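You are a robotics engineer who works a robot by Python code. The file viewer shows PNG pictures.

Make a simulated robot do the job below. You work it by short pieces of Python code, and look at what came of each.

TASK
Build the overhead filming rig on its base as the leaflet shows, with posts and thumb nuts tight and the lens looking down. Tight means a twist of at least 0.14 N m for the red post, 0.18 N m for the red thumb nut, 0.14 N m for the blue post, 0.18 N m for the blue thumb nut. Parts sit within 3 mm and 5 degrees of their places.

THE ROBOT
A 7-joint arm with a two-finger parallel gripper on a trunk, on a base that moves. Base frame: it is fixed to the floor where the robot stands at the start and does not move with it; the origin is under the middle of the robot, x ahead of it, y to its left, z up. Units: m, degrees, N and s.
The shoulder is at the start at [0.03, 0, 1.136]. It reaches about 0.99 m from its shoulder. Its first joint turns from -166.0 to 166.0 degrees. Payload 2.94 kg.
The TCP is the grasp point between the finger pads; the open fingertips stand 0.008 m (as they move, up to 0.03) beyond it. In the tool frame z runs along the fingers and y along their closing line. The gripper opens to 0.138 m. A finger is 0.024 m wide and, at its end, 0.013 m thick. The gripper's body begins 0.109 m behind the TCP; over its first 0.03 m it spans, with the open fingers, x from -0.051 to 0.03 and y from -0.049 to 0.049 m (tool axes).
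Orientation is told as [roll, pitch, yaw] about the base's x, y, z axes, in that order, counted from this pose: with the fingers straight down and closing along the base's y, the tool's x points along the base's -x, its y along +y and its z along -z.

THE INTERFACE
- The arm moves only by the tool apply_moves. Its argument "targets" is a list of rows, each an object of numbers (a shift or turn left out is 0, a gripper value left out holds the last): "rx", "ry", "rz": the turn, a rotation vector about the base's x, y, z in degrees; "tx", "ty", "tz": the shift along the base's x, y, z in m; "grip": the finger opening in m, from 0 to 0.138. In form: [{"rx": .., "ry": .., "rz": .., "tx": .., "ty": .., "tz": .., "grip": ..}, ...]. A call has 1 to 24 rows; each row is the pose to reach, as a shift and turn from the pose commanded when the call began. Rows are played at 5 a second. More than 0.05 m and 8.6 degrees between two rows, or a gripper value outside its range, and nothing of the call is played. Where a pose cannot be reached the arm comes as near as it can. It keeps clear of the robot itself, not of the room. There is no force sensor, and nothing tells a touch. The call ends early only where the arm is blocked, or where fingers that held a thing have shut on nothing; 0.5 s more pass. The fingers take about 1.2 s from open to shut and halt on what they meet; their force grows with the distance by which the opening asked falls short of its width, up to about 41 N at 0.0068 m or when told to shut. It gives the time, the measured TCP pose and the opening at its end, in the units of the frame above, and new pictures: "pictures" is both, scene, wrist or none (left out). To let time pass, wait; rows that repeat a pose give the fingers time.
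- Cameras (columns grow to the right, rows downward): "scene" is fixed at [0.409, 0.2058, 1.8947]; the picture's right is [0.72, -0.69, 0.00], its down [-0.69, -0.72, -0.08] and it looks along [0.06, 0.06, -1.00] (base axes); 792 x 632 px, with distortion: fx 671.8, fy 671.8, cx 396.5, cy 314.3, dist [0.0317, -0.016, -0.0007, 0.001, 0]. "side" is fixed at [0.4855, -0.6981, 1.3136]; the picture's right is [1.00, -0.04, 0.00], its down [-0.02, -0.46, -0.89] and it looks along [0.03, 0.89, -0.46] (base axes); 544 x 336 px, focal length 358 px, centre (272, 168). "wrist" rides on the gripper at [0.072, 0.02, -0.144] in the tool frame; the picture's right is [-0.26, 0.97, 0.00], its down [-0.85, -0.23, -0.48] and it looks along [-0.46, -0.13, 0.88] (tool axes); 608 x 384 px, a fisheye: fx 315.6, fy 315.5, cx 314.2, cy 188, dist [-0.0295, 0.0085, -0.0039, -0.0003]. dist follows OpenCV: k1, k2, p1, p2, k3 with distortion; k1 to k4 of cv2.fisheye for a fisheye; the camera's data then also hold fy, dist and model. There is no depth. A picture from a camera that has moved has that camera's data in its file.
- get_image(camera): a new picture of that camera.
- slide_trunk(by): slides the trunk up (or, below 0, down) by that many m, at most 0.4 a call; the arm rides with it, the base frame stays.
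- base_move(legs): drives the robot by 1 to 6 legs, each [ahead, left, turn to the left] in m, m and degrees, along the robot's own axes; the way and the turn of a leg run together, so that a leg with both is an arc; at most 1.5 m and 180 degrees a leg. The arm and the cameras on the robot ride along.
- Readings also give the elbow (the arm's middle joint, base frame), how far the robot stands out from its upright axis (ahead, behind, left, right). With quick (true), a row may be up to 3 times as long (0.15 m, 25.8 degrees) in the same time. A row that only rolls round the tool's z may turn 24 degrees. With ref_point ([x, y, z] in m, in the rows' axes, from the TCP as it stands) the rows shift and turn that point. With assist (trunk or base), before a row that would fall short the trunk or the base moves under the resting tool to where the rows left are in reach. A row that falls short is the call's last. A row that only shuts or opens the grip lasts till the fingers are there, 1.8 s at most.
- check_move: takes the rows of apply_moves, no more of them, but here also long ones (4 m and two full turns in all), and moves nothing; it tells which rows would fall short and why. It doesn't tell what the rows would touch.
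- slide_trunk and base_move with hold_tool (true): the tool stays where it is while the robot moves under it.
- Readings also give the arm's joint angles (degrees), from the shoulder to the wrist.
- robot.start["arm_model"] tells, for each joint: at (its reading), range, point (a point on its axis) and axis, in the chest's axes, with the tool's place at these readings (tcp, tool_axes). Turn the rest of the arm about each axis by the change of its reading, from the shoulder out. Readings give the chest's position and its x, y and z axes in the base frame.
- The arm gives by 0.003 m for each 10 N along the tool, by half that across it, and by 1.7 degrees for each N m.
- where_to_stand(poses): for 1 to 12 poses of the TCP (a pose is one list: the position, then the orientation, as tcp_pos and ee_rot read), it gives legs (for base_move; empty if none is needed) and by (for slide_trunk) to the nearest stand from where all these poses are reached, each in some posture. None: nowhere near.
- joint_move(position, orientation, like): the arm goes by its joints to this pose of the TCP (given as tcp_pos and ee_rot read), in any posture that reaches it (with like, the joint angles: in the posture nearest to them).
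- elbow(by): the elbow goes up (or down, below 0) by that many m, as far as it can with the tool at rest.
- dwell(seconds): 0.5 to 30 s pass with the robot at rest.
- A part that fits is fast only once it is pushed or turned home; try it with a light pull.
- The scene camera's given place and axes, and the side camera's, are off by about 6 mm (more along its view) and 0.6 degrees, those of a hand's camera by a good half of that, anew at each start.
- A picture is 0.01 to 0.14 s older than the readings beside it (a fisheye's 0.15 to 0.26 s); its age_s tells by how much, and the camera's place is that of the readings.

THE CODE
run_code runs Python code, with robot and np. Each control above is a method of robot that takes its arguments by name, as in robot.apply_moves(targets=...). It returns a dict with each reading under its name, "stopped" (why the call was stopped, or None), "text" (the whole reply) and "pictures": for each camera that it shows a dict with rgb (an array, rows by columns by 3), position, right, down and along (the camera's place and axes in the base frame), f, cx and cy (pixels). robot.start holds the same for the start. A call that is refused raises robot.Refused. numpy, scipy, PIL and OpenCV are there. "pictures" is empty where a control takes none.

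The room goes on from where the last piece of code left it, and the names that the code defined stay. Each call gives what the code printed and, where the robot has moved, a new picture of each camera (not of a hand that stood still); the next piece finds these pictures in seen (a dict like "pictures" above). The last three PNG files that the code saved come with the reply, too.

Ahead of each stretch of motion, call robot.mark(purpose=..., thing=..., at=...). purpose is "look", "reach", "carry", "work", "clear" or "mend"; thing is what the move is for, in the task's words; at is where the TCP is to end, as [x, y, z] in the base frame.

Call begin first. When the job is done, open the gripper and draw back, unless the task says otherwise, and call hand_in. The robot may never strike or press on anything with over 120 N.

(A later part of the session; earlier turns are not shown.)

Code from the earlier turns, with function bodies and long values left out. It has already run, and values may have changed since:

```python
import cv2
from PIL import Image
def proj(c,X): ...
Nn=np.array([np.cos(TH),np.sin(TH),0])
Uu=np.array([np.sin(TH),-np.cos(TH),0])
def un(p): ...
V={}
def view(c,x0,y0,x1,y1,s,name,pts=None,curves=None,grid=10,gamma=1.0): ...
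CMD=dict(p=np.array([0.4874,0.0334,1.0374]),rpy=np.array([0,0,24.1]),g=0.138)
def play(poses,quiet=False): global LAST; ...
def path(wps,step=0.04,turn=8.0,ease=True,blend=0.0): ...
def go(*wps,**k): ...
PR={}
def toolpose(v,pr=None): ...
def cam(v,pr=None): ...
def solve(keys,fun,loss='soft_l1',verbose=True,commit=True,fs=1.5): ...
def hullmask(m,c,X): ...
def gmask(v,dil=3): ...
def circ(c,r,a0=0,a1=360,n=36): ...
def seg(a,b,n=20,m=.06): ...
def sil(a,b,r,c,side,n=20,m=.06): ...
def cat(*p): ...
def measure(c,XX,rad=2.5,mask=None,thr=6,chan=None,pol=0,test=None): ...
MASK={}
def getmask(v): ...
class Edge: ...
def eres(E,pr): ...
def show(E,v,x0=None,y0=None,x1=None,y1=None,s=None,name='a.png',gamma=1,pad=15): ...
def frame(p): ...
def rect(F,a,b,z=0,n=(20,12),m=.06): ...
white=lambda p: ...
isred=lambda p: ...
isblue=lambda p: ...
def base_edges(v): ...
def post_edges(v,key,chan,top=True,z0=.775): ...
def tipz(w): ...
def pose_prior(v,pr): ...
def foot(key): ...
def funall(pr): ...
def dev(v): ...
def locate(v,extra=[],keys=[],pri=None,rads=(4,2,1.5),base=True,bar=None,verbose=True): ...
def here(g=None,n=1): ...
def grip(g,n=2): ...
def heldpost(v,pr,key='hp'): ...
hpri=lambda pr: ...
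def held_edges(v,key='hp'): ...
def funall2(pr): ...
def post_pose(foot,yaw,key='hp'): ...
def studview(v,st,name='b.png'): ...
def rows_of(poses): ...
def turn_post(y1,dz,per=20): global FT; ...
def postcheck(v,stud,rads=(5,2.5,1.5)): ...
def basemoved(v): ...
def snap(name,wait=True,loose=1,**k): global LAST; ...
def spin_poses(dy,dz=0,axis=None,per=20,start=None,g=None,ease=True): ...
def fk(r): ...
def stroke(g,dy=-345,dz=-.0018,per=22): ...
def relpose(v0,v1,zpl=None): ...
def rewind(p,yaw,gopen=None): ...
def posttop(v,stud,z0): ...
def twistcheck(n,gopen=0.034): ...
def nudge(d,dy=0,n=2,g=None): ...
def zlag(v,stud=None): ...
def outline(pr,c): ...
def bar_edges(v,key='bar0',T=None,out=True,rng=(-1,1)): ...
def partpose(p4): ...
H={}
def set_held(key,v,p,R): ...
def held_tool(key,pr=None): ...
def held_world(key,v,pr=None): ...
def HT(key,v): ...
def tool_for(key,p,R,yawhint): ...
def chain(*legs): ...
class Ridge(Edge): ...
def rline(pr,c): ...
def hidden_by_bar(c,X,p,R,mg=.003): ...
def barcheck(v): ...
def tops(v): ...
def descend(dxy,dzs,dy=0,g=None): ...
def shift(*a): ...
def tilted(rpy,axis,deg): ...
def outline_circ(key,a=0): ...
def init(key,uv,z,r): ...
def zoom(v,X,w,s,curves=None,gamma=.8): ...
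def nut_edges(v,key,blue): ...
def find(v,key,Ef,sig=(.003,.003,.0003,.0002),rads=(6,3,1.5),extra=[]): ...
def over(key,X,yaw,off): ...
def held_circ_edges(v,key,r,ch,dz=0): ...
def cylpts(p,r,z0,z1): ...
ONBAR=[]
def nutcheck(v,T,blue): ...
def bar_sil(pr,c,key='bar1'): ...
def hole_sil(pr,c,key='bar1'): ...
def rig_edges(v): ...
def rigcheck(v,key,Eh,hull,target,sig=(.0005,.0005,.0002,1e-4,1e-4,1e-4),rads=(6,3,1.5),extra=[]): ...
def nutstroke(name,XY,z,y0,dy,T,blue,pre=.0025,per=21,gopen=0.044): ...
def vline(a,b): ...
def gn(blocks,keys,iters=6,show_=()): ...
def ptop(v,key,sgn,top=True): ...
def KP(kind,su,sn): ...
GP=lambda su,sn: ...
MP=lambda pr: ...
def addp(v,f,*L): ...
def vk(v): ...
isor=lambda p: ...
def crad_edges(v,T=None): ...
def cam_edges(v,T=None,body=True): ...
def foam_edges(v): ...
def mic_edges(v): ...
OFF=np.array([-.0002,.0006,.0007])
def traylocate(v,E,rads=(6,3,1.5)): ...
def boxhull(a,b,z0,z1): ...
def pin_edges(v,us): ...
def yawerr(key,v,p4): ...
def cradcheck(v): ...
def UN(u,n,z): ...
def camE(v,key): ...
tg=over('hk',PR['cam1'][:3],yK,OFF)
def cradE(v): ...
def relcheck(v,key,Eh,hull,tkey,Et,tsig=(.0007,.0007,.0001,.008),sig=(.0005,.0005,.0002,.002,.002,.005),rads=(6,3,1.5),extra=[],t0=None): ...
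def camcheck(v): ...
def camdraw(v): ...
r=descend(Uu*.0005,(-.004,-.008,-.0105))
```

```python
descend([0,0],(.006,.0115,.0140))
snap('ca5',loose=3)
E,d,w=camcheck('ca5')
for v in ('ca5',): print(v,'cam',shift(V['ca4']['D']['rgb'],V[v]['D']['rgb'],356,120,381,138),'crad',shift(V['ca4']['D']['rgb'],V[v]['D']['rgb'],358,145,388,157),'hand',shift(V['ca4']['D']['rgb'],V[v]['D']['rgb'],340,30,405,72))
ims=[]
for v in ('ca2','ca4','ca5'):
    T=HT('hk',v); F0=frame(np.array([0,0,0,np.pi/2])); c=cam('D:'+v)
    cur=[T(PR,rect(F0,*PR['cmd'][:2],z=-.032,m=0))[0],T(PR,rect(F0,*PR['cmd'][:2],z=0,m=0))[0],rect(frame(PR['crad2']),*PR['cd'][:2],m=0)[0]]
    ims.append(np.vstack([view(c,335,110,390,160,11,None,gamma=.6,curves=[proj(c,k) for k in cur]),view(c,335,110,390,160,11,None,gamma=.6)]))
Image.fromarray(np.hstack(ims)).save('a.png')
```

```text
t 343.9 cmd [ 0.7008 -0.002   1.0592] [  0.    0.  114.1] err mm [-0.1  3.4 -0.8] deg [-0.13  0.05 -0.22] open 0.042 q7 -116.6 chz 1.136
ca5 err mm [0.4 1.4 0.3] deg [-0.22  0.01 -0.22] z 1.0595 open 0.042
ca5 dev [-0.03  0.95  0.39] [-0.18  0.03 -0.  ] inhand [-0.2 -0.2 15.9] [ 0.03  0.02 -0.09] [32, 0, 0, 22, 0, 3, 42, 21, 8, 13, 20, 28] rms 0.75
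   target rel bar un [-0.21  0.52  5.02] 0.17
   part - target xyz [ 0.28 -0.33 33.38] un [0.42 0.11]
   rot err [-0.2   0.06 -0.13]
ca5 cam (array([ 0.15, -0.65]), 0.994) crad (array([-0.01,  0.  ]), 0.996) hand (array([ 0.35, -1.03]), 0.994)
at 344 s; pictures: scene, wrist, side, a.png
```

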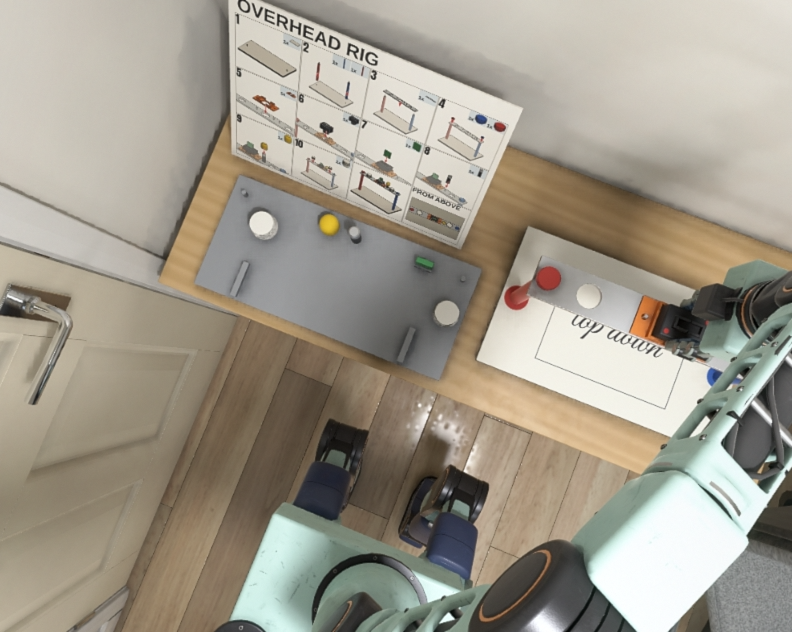

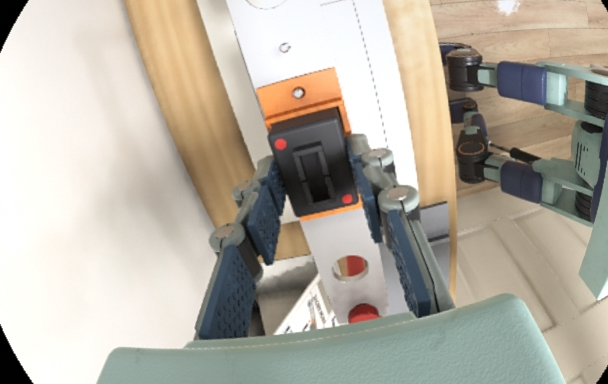

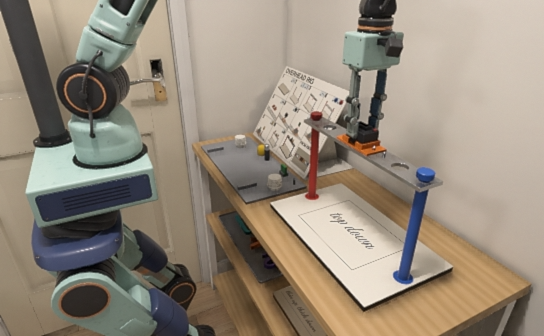

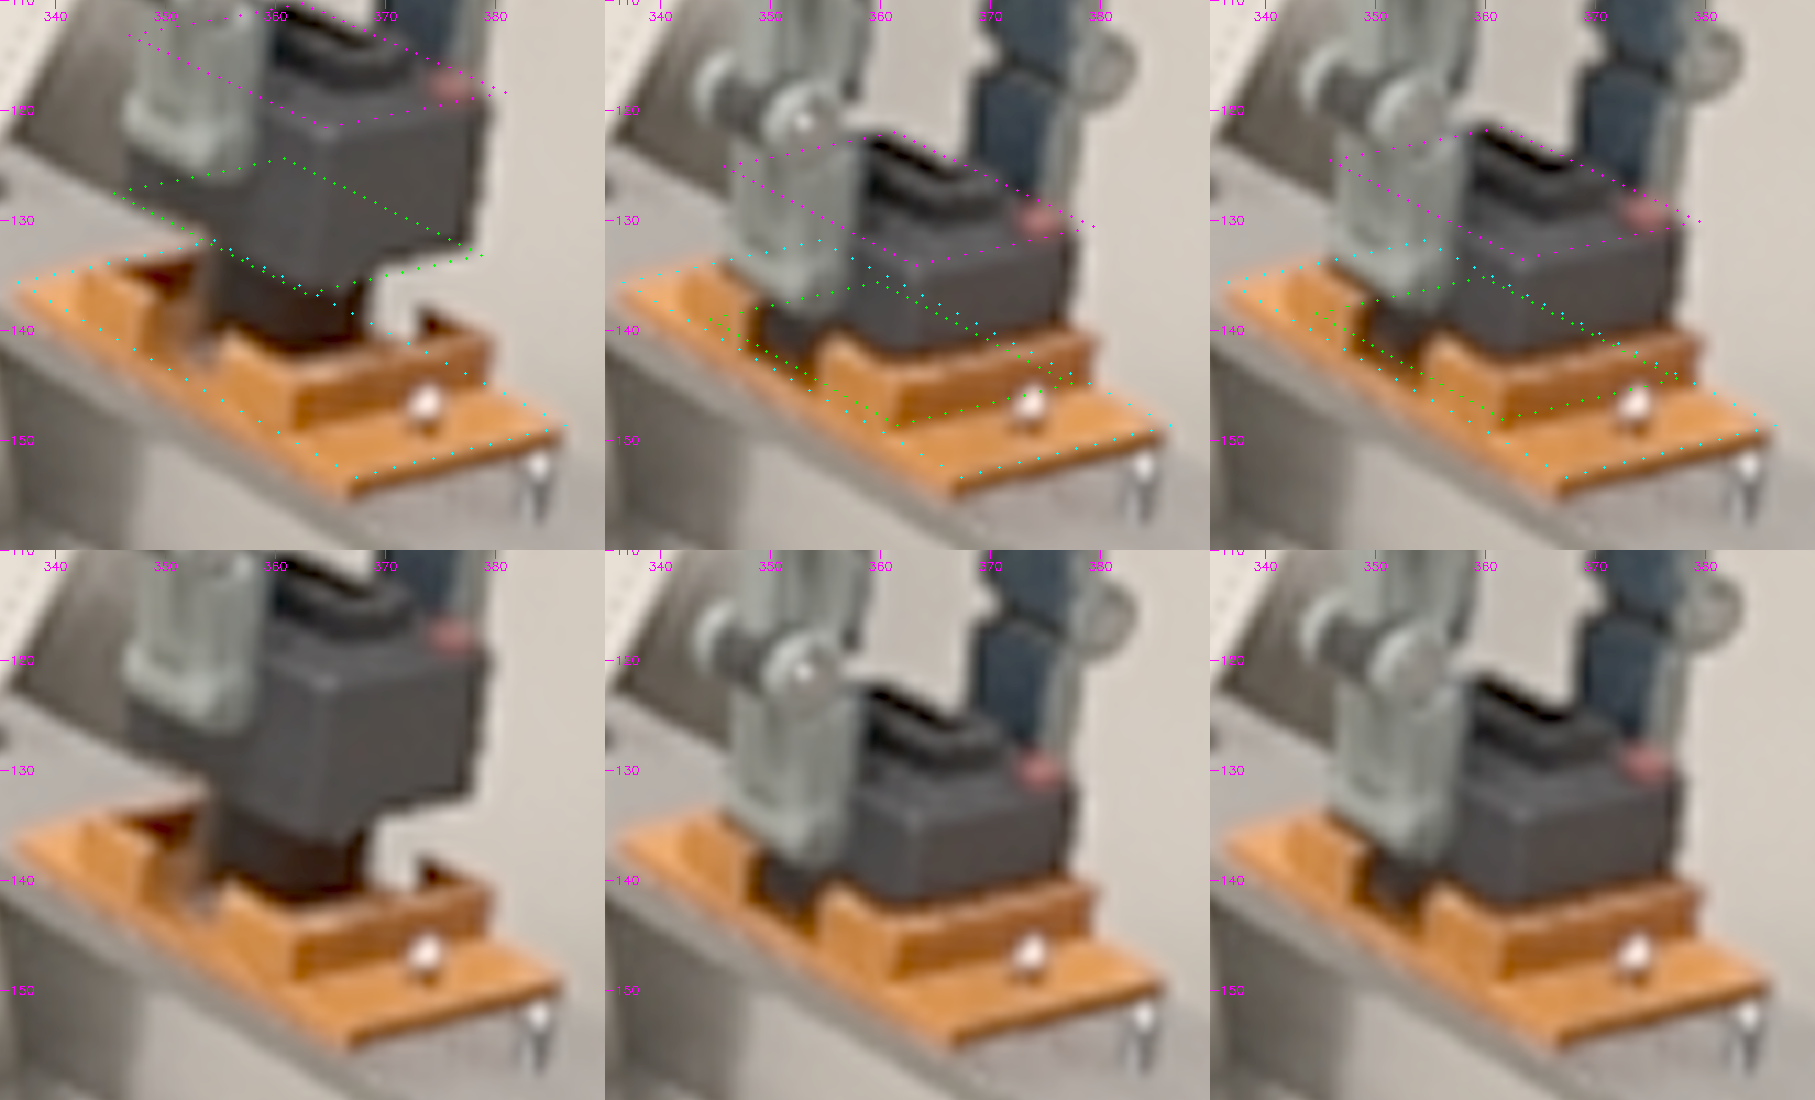

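```python
descend(-Uu*.0003-Nn*.0002,(-.003,))
robot.mark(purpose="clear",thing="camera",at=[CMD['p'][0],CMD['p'][1],1.08])
play(here(.058,1)+[(CMD['p']+[0,0,.014],CMD['rpy'],None)])
KP=PR['card'][:3]; yD=np.degrees(PR['card'][3])+90-.1
hov=np.r_[(KP-OFF-Uu*.002)[:2],.850]
robot.mark(purpose="reach",thing="battery",at=[hov[0],hov[1],.8155])
P=path([(np.r_[CMD['p'][:2],1.105],114.1,None),(UN(.21,.632,1.10),114.2,None),(UN(.0,.622,1.075),114.4,.030),(np.r_[hov[:2],.96],yD,None),(hov,yD,None)],blend=.03)
for p in P: print(un(p[0]).round(3),p[1].round(1),p[2])
```

```text
t 344.9 cmd [ 0.7005 -0.0018  1.0562] [  0.    0.  114.1] err mm [-0.7  0.4  2.8] deg [-0.09 -0.04 -0.22] open 0.042 q7 -116.7 chz 1.1364
t 346.2 cmd [ 0.7005 -0.0018  1.0702] [  0.    0.  114.1] err mm [0.3 1.5 1.1] deg [-0.09 -0.04 -0.22] open 0.0579 q7 -117.4 chz 1.1365
[0.292 0.637 1.092] [  0.    0.  114.1] None
[0.257 0.635 1.103] [  0.    0.  114.1] None
[0.218 0.633 1.1  ] [  0.    0.  114.2] None
[0.179 0.631 1.096] [  0.    0.  114.2] 0.03
[0.141 0.629 1.092] [  0.    0.  114.3] None
[0.102 0.627 1.087] [  0.    0.  114.3] None
[0.063 0.625 1.082] [  0.    0.  114.3] None
[0.024 0.623 1.078] [  0.    0.  114.4] None
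[-0.007  0.624  1.056] [  0.    0.  114.4] None
[-0.022  0.627  1.02 ] [  0.    0.  114.5] None
[-0.037  0.63   0.984] [  0.    0.  114.6] None
[-0.046  0.632  0.946] [  0.    0.  114.6] None
[-0.047  0.633  0.907] [  0.    0.  114.6] None
[-0.047  0.633  0.868] [  0.    0.  114.6] None
[-0.047  0.633  0.85 ] [  0.    0.  114.6] None
at 346 s; pictures: scene, wrist, side
```

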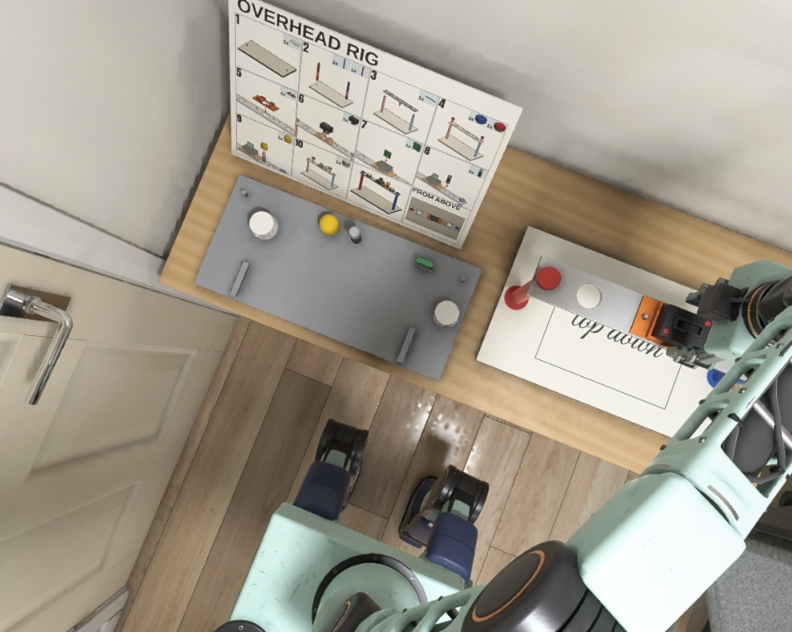

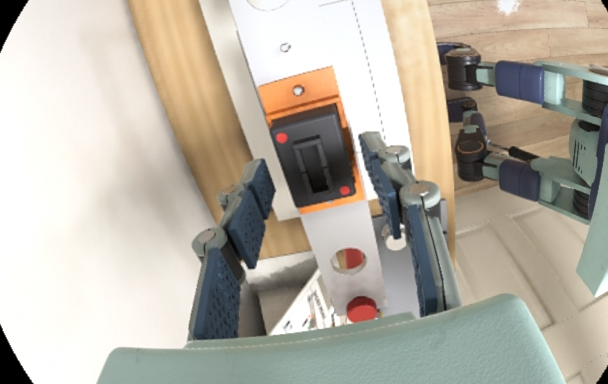

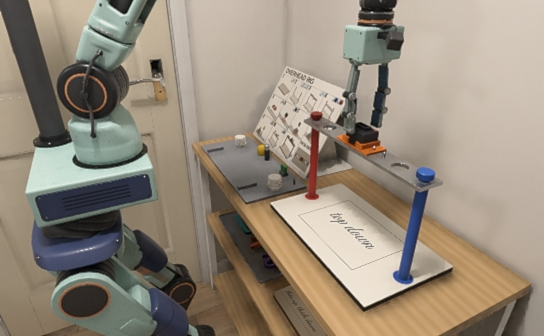

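```python
snap('ca6',wait=False)
print('cam',shift(V['ca4']['D']['rgb'],V['ca6']['D']['rgb'],361,128,381,140),'crad',shift(V['ca4']['D']['rgb'],V['ca6']['D']['rgb'],358,145,388,157))
play(P)
snap('cd0')
def cardE(v,key): return [Edge(v,lambda pr,c:rect(frame(pr[key]),*pr['cardd'],n=(12,4),m=.12),chan=[-.5,1,-.5],thr=6,nomask=True)]
E,d=find('cd0','card',cardE,sig=(.003,.003,.0003,.02),rads=(5,3,1.5))
print(PR['tmp'],np.degrees(PR['tmp'][3]),un(d))
show(E,'cd0',260,100,370,210,8)
view(cam('D:cd0'),325,105,405,175,10,'b.png',gamma=.7)
view(cam('S:cd0'),610,270,750,390,8,'c.png',gamma=.7);
```

```text
ca6 err mm [0.3 1.5 1.1] deg [-0.09 -0.04 -0.22] z 1.0713 open 0.0579
cam (array([-0.03,  0.77]), 0.941) crad (array([ 0.03, -0.  ]), 0.995)
t 349.6 cmd [0.5562 0.305  0.85  ] [  0.    0.  114.6] err mm [-1.9  1.3 -1.2] deg [ 0.01  0.22 -0.03] open 0.0301 q7 -75.4 chz 1.1358
cd0 err mm [-0.5  0.9 -0.5] deg [ 0.05  0.13 -0.03] z 0.8495 open 0.0301
v_cd0 [-0.  -0.1 -0.2  0.3 -2.9  1.2] +- [0.4 0.4 0.5 1.7 1.9 1.8]
tmp [557.6 303.6 802.9 428.1] +- [ 0.5  0.5  0.3 11.1]
rms 0.9153504083751074
dev [-0.51  0.76 -0.68] [ 0.07 -0.03  0.04] n [31]
rel tool [  1.9  -2.2 -46.4]
[0.5576 0.3036 0.8029 0.4281] 24.530762991458666 [ 0.0028  0.0008 -0.0464]
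at 350 s; pictures: scene, wrist, side, a.png, b.png, c.png
```

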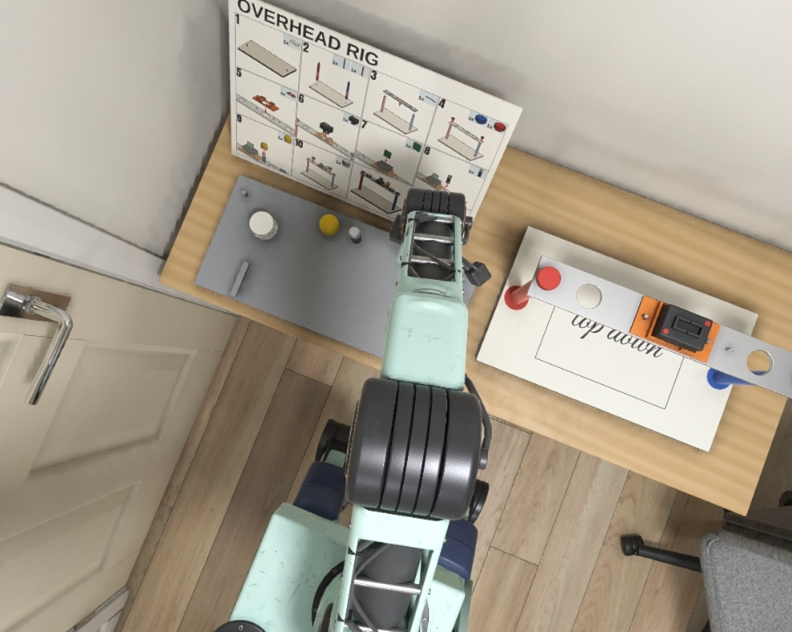

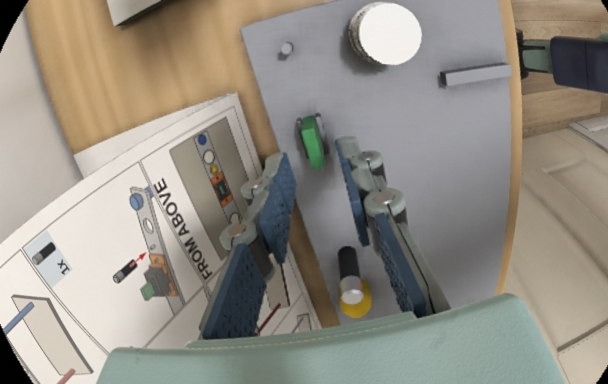

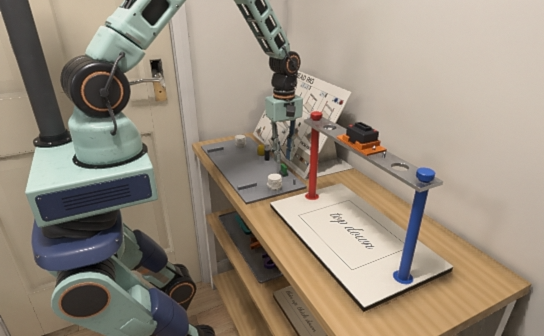

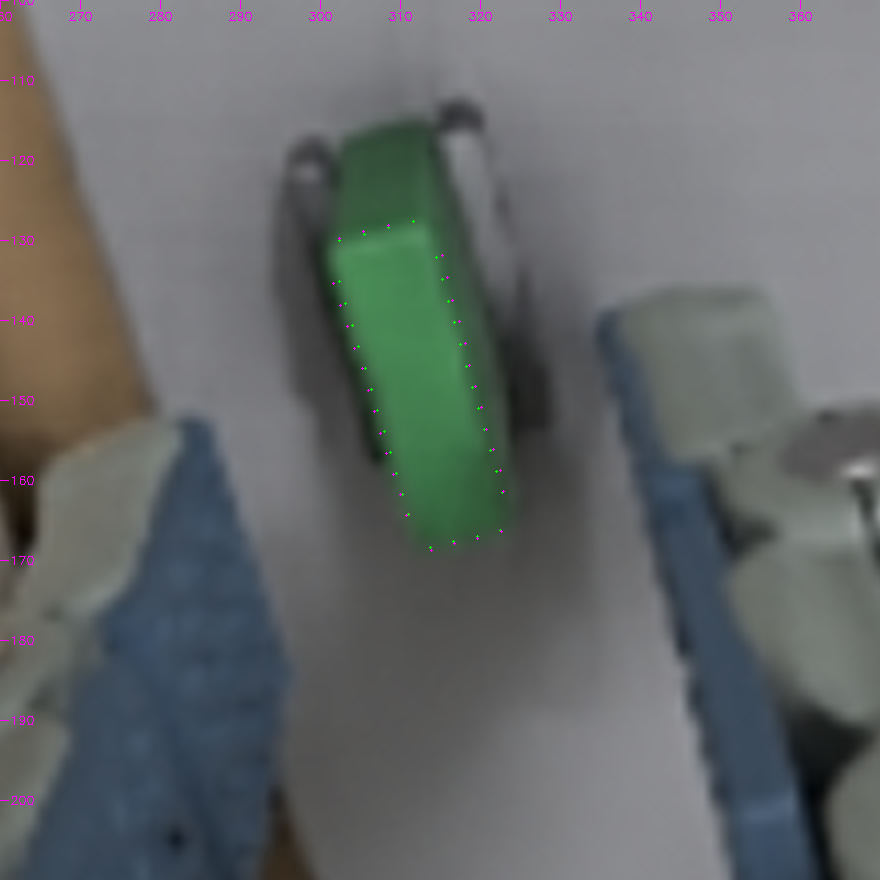

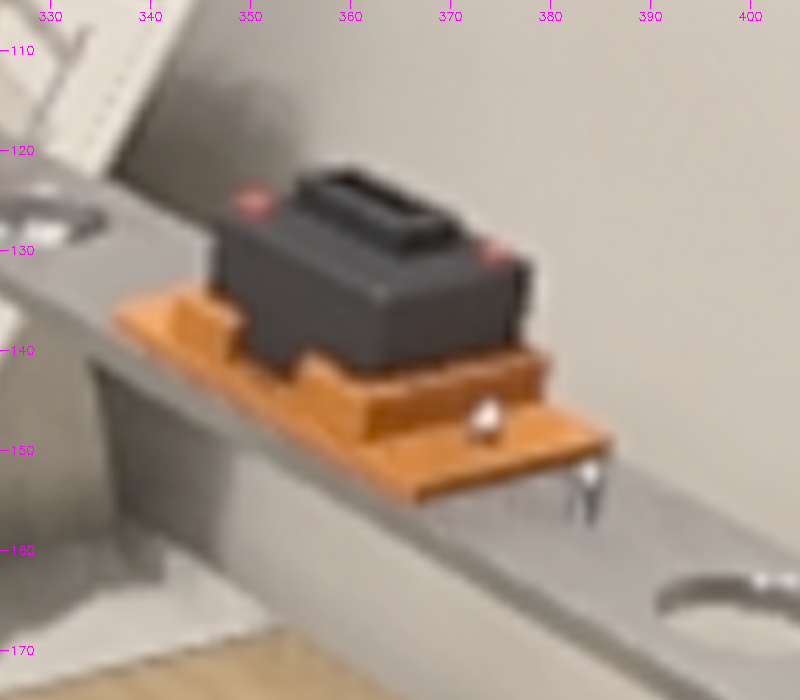

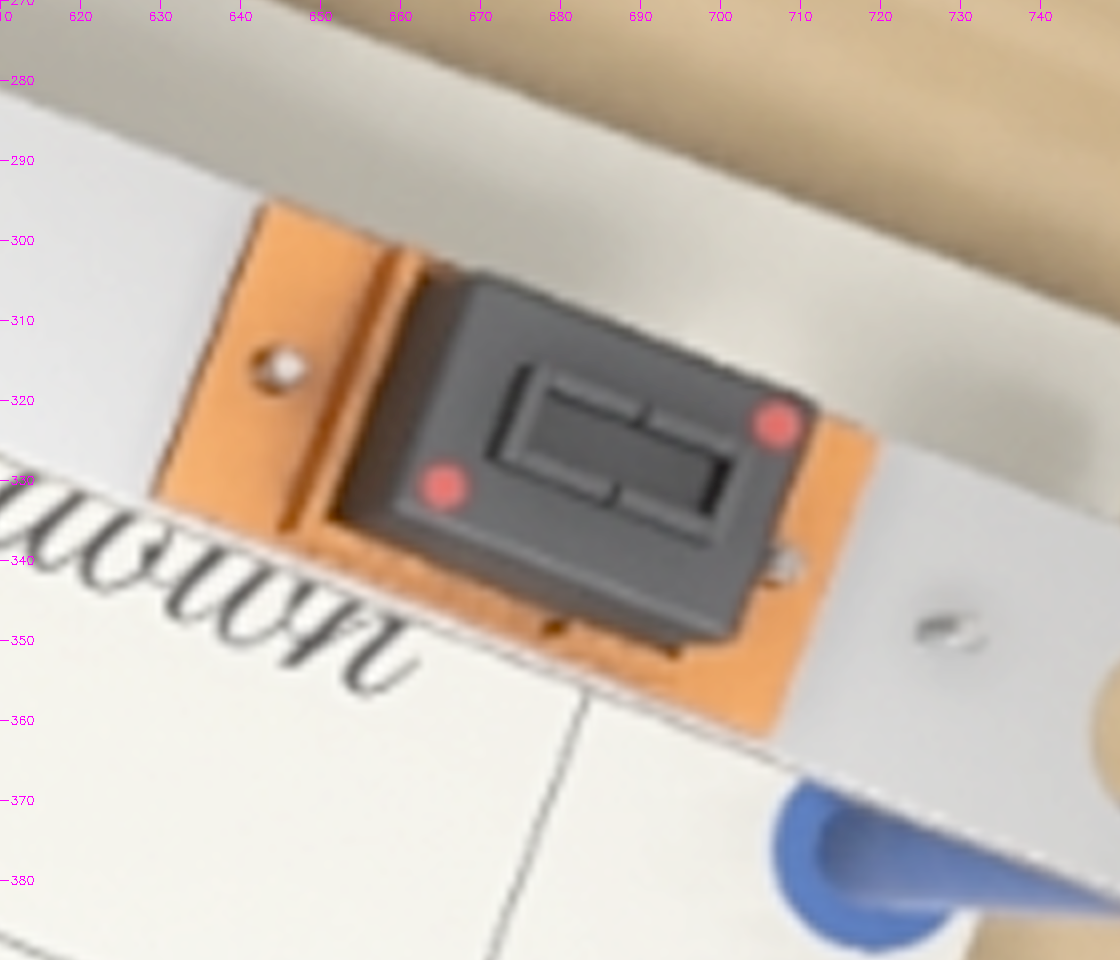

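```python
go((np.r_[(CMD['p']+Nn*.0005+Uu*.0003)[:2],.8145],yD-.1,None),step=.018)
grip(0.0,3)
snap('cd1',loose=2)
PR['v_cd1']=np.zeros(6); solve(['v_cd1'],lambda pr:pose_prior('cd1',pr),verbose=False)
c=cam('cd1'); Fk=frame(PR['tmp'])
view(c,270,110,370,215,9,'a.png',gamma=.6,curves=[proj(c,rect(Fk,*PR['cardd'],z=z,m=0)[0]) for z in (0,-.0333)]);
print(un(PR['tmp'][:3]-toolpose('cd1')[0]))
```

```text
t 351.0 cmd [0.5568 0.3049 0.8145] [  0.    0.  114.5] err mm [-0.4 -0.   0.5] deg [-0.04  0.09  0.07] open 0.0301 q7 -75.2 chz 1.1358
t 352.1 cmd [0.5568 0.3049 0.8145] [  0.    0.  114.5] err mm [-0.4 -0.1  0.5] deg [-0.04  0.09  0.07] open 0.0091 q7 -75.2 chz 1.1358
cd1 err mm [-0.4 -0.   0.5] deg [0.05 0.13 0.07] z 0.815 open 0.0091
[ 0.0017  0.0006 -0.012 ]
at 353 s; pictures: scene, wrist, side, a.png
```

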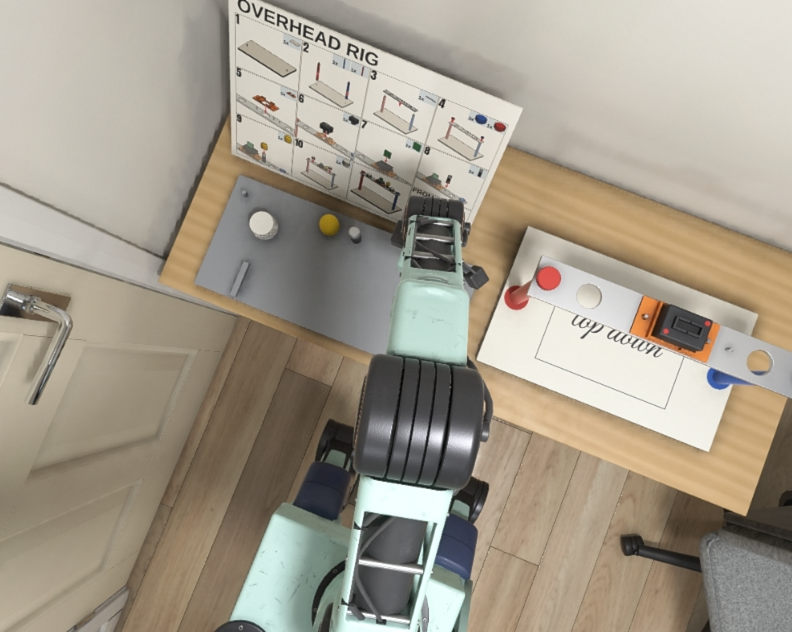

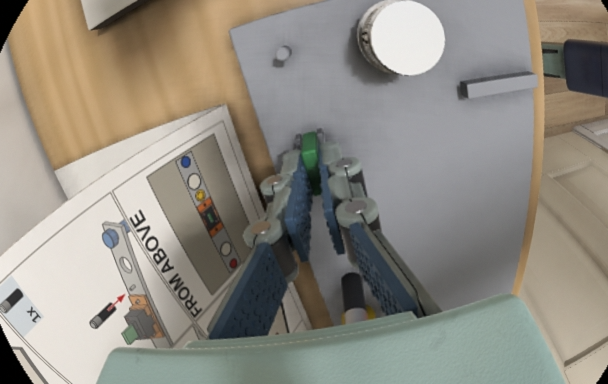

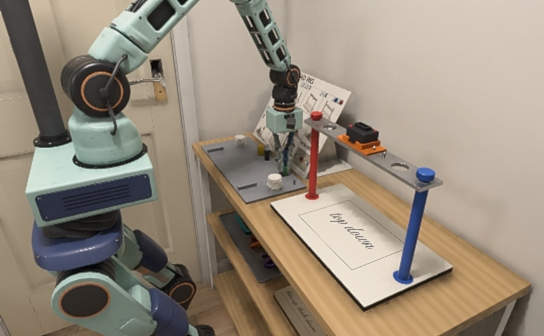

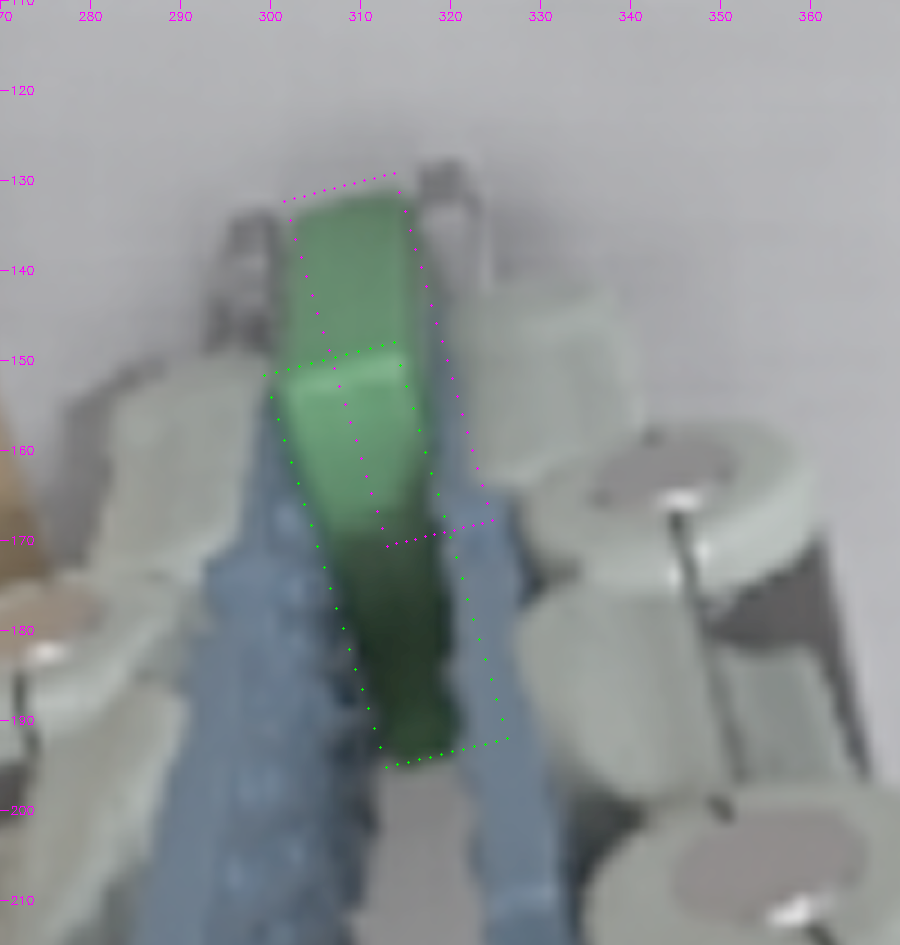

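```python
H['hd']=(np.array([.0011,0,.012]),np.diag([1.,-1,-1])); PR['hd']=np.zeros(6); print(H['hk'][1].round(2))
PR['cam1']=np.r_[(PR['bar1'][:3]+Nn*.0004)[:2],1.0423,PR['bar1'][3]]; PR['cam2']=PR['cam1'].copy()
ONBAR.append(boxhull(.0295,.0215,-.03,0.001)(*partpose(PR['cam1'])))
E,d,w=relcheck('ca6','hd',[],None,'cam2',camE('ca6','cam2')[:1],tsig=(.001,.001,.0002,.015),extra=pin_edges('ca6',[.072]))
PR['cam1']=PR['cam2'].copy()
yK=np.degrees(PR['cam1'][3])+90-.1
tg=over('hd',PR['cam1'][:3]+[0,0,.0333],yK,OFF); print(tg,yK)
robot.mark(purpose="carry",thing="battery",at=list(tg))
p0=CMD['p'].copy()
P=chain(([(p0+[0,0,.02],CMD['rpy'],None)],dict(step=.012,ease=False)),
        ([(np.r_[p0[:2],.97],CMD['rpy'],None),(UN(.0,.625,1.10),yK,None),(np.r_[tg[:2],1.125],yK,None),(np.r_[tg[:2],1.106],yK,None)],dict(blend=.04)),
        ([(np.r_[tg[:2],1.0995],yK,None)],dict(step=.007,ease=False)))
for p in P[4:]: print(un(p[0]).round(3))
play(P)
snap('cd2')
view(cam('cd2'),240,50,380,215,7,'a.png',gamma=.7,grid=20);
```

```text
[[ 1. -0.  0.]
 [-0. -1. -0.]
 [ 0.  0. -1.]]
ca6 dev [-0.46 -0.26  0.21] [-0.05 -0.13  0.07] inhand [ 1.1 -0.  12. ] [-0.  0.  0.] [31, 0, 0, 22, 0, 2, 50, 27, 8, 28] rms 0.54
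   target rel bar un [ 0.37  0.2  37.13] 0.03
   part - target xyz [-0.02 -1.89 16.03] un [ 1.71 -0.8 ]
   rot err [-0.05 -0.13 -0.17]
[ 0.7003 -0.0008  1.087 ] 114.2568106036821
[-0.047  0.633  0.931]
[-0.043  0.633  0.969]
[-0.034  0.631  1.006]
[-0.021  0.629  1.041]
[-0.007  0.627  1.076]
[0.022 0.626 1.1  ]
[0.06  0.627 1.105]
[0.097 0.629 1.108]
[0.135 0.631 1.112]
[0.173 0.632 1.115]
[0.211 0.634 1.118]
[0.248 0.635 1.121]
[0.286 0.637 1.121]
[0.291 0.637 1.106]
[0.291 0.637 1.1  ]
t 357.0 cmd [ 0.7003 -0.0008  1.0995] [  0.    0.  114.3] err mm [ 1.2 -0.2  0.2] deg [-0.04  0.09  0.34] open 0.0091 q7 -117.8 chz 1.1357
cd2 err mm [ 1.2 -0.2  0.2] deg [0.05 0.13 0.34] z 1.0997 open 0.0091
at 358 s; pictures: scene, wrist, side, a.png
```

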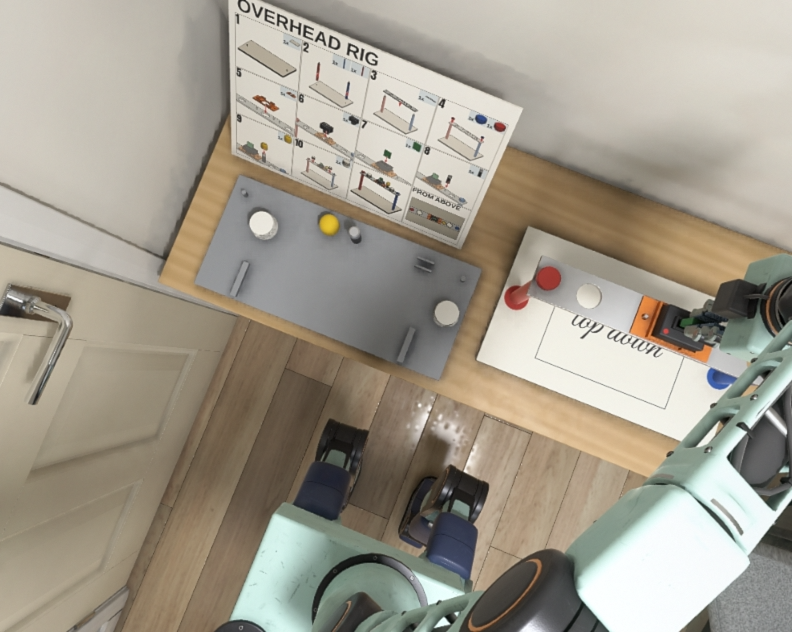

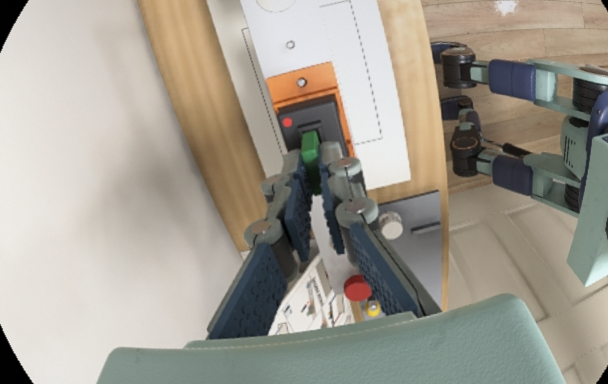

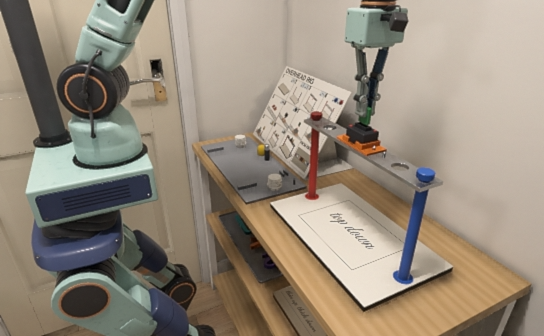

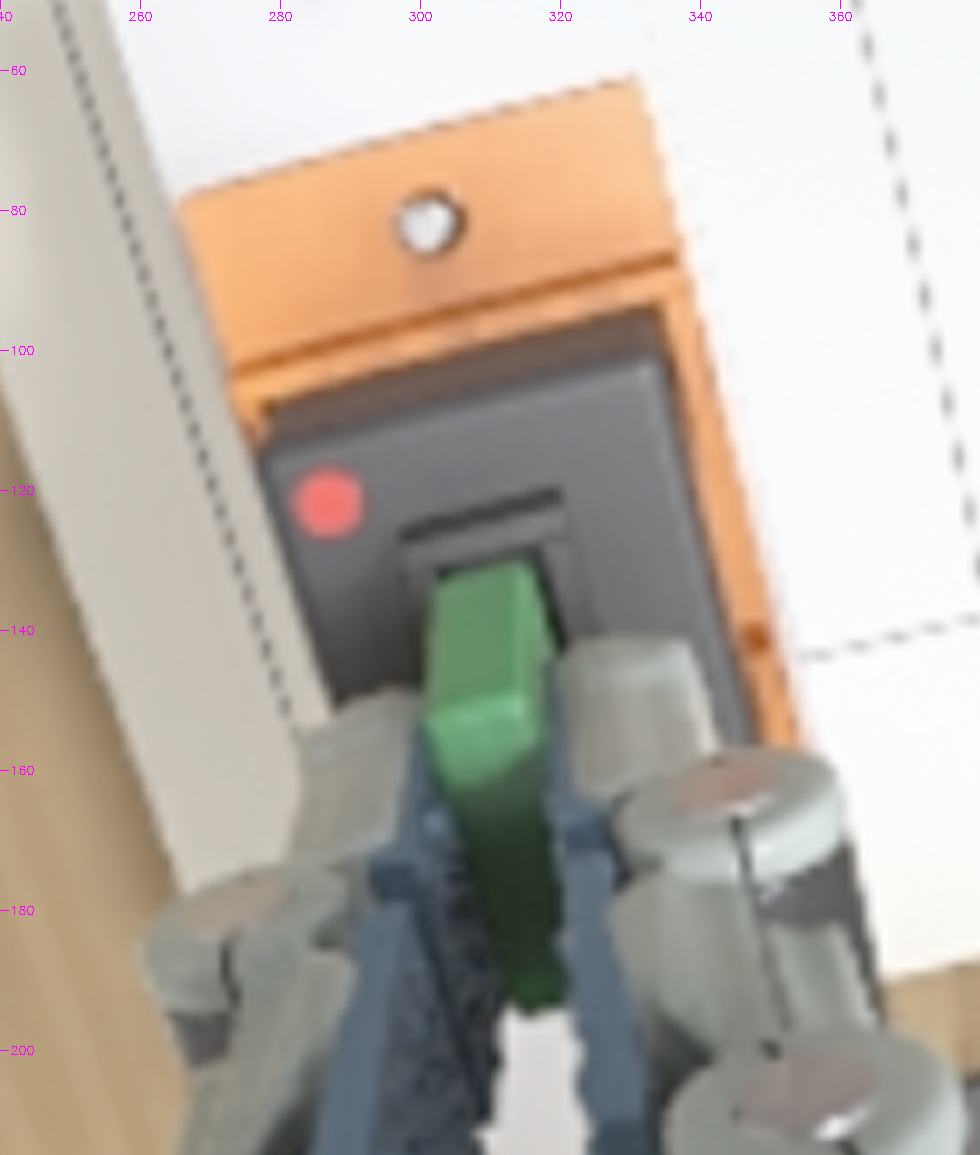

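```python
def cardcheck(v):
    F=lambda pr:frame(pr['cam2'])
    Et=[Edge(v,lambda pr,c:circ(F(pr)(pr['cmd'][2],pr['cmd'][3]),pr['cmd'][4],n=20),sig=.3,chan=[1,-1,0],pol=-1,thr=10,nomask=True)]
    E,d,w=relcheck(v,'hd',[],boxhull(.0145,.0045,-.034,0),'cam2',Et,tsig=(.0004,.0004,.0001,.003),extra=pin_edges(v,[.072]),t0=PR['cam1'])
    T=HT('hd',v); F0=frame(np.array([0,0,0,np.pi/2])); Fc=frame(PR['cam2']); k=PR['cmd']
    cur=[np.r_[T(PR,rect(F0,*PR['cardd'],z=-.0333,m=0))[0],T(PR,rect(F0,*PR['cardd'],z=0,m=0))[0]],rect(Fc,*k[5:7],z=k[8],m=0)[0],rect(Fc,*(k[5:7]+k[7]),z=k[8],m=0)[0],rect(Fc,*k[:2],m=0)[0]]
    c=cam(v); a=view(c,270,95,350,205,9,None,gamma=.7,curves=[proj(c,q) for q in cur])
    c=cam('D:'+v); b=view(c,340,85,390,140,18,None,gamma=.7,curves=[proj(c,q) for q in cur[:2]])
    Image.fromarray(np.hstack([a,b])).save('a.png'); return E,d,w
E,d,w=cardcheck('cd2')
```

```text
cd2 dev [ 0.7  -1.    0.95] [0.15 0.06 0.39] inhand [ 1.1 -0.  12. ] [-0.  0.  0.] [40, 0, 0, 53, 0, 0, 34, 9, 7, 20] rms 0.58
   target rel bar un [ 0.73  0.25 37.13] 0.02
   part - target xyz [ 0.69 -1.26 46.08] un [1.43 0.11]
   rot err [0.15 0.06 0.3 ]
at 358 s; pictures: a.png
```

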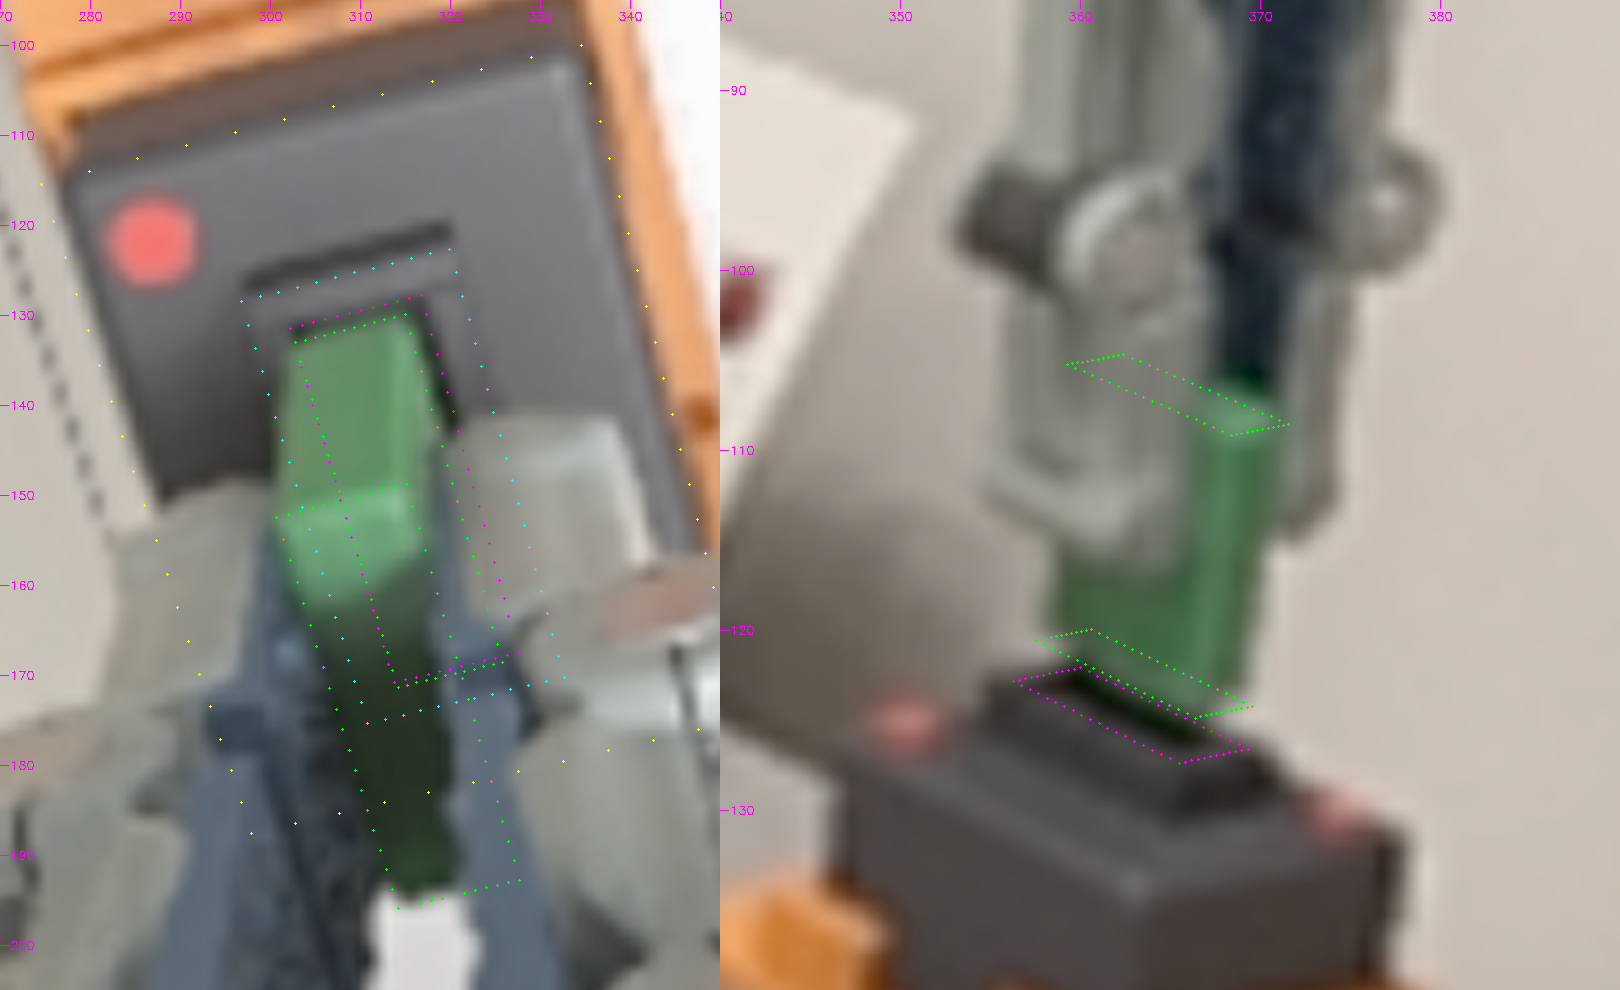

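```python
descend(-Uu*.0010,(-.002,-.005,-.008),dy=-.2)
snap('cd3',loose=2)
E,d,w=cardcheck('cd3')
```

```text
t 358.4 cmd [0.6998 0.0001 1.0915] [  0.    0.  114.1] err mm [1.9 0.8 1.3] deg [ 0.17 -0.14  0.04] open 0.0091 q7 -117.2 chz 1.1357
cd3 err mm [1.9 0.9 1.3] deg [ 0.13 -0.05  0.04] z 1.0928 open 0.0091
cd3 dev [ 0.61 -0.22  1.45] [0.19 0.04 0.06] inhand [ 1.1 -0.  12. ] [-0.  0.  0.] [38, 0, 0, 52, 0, 0, 33, 8, 8, 20] rms 0.49
   target rel bar un [ 0.16  0.5  37.14] 0.06
   part - target xyz [ 0.2  -0.18 38.57] un [0.25 0.11]
   rot err [ 0.19  0.04 -0.27]
at 359 s; pictures: scene, wrist, side, a.png
```

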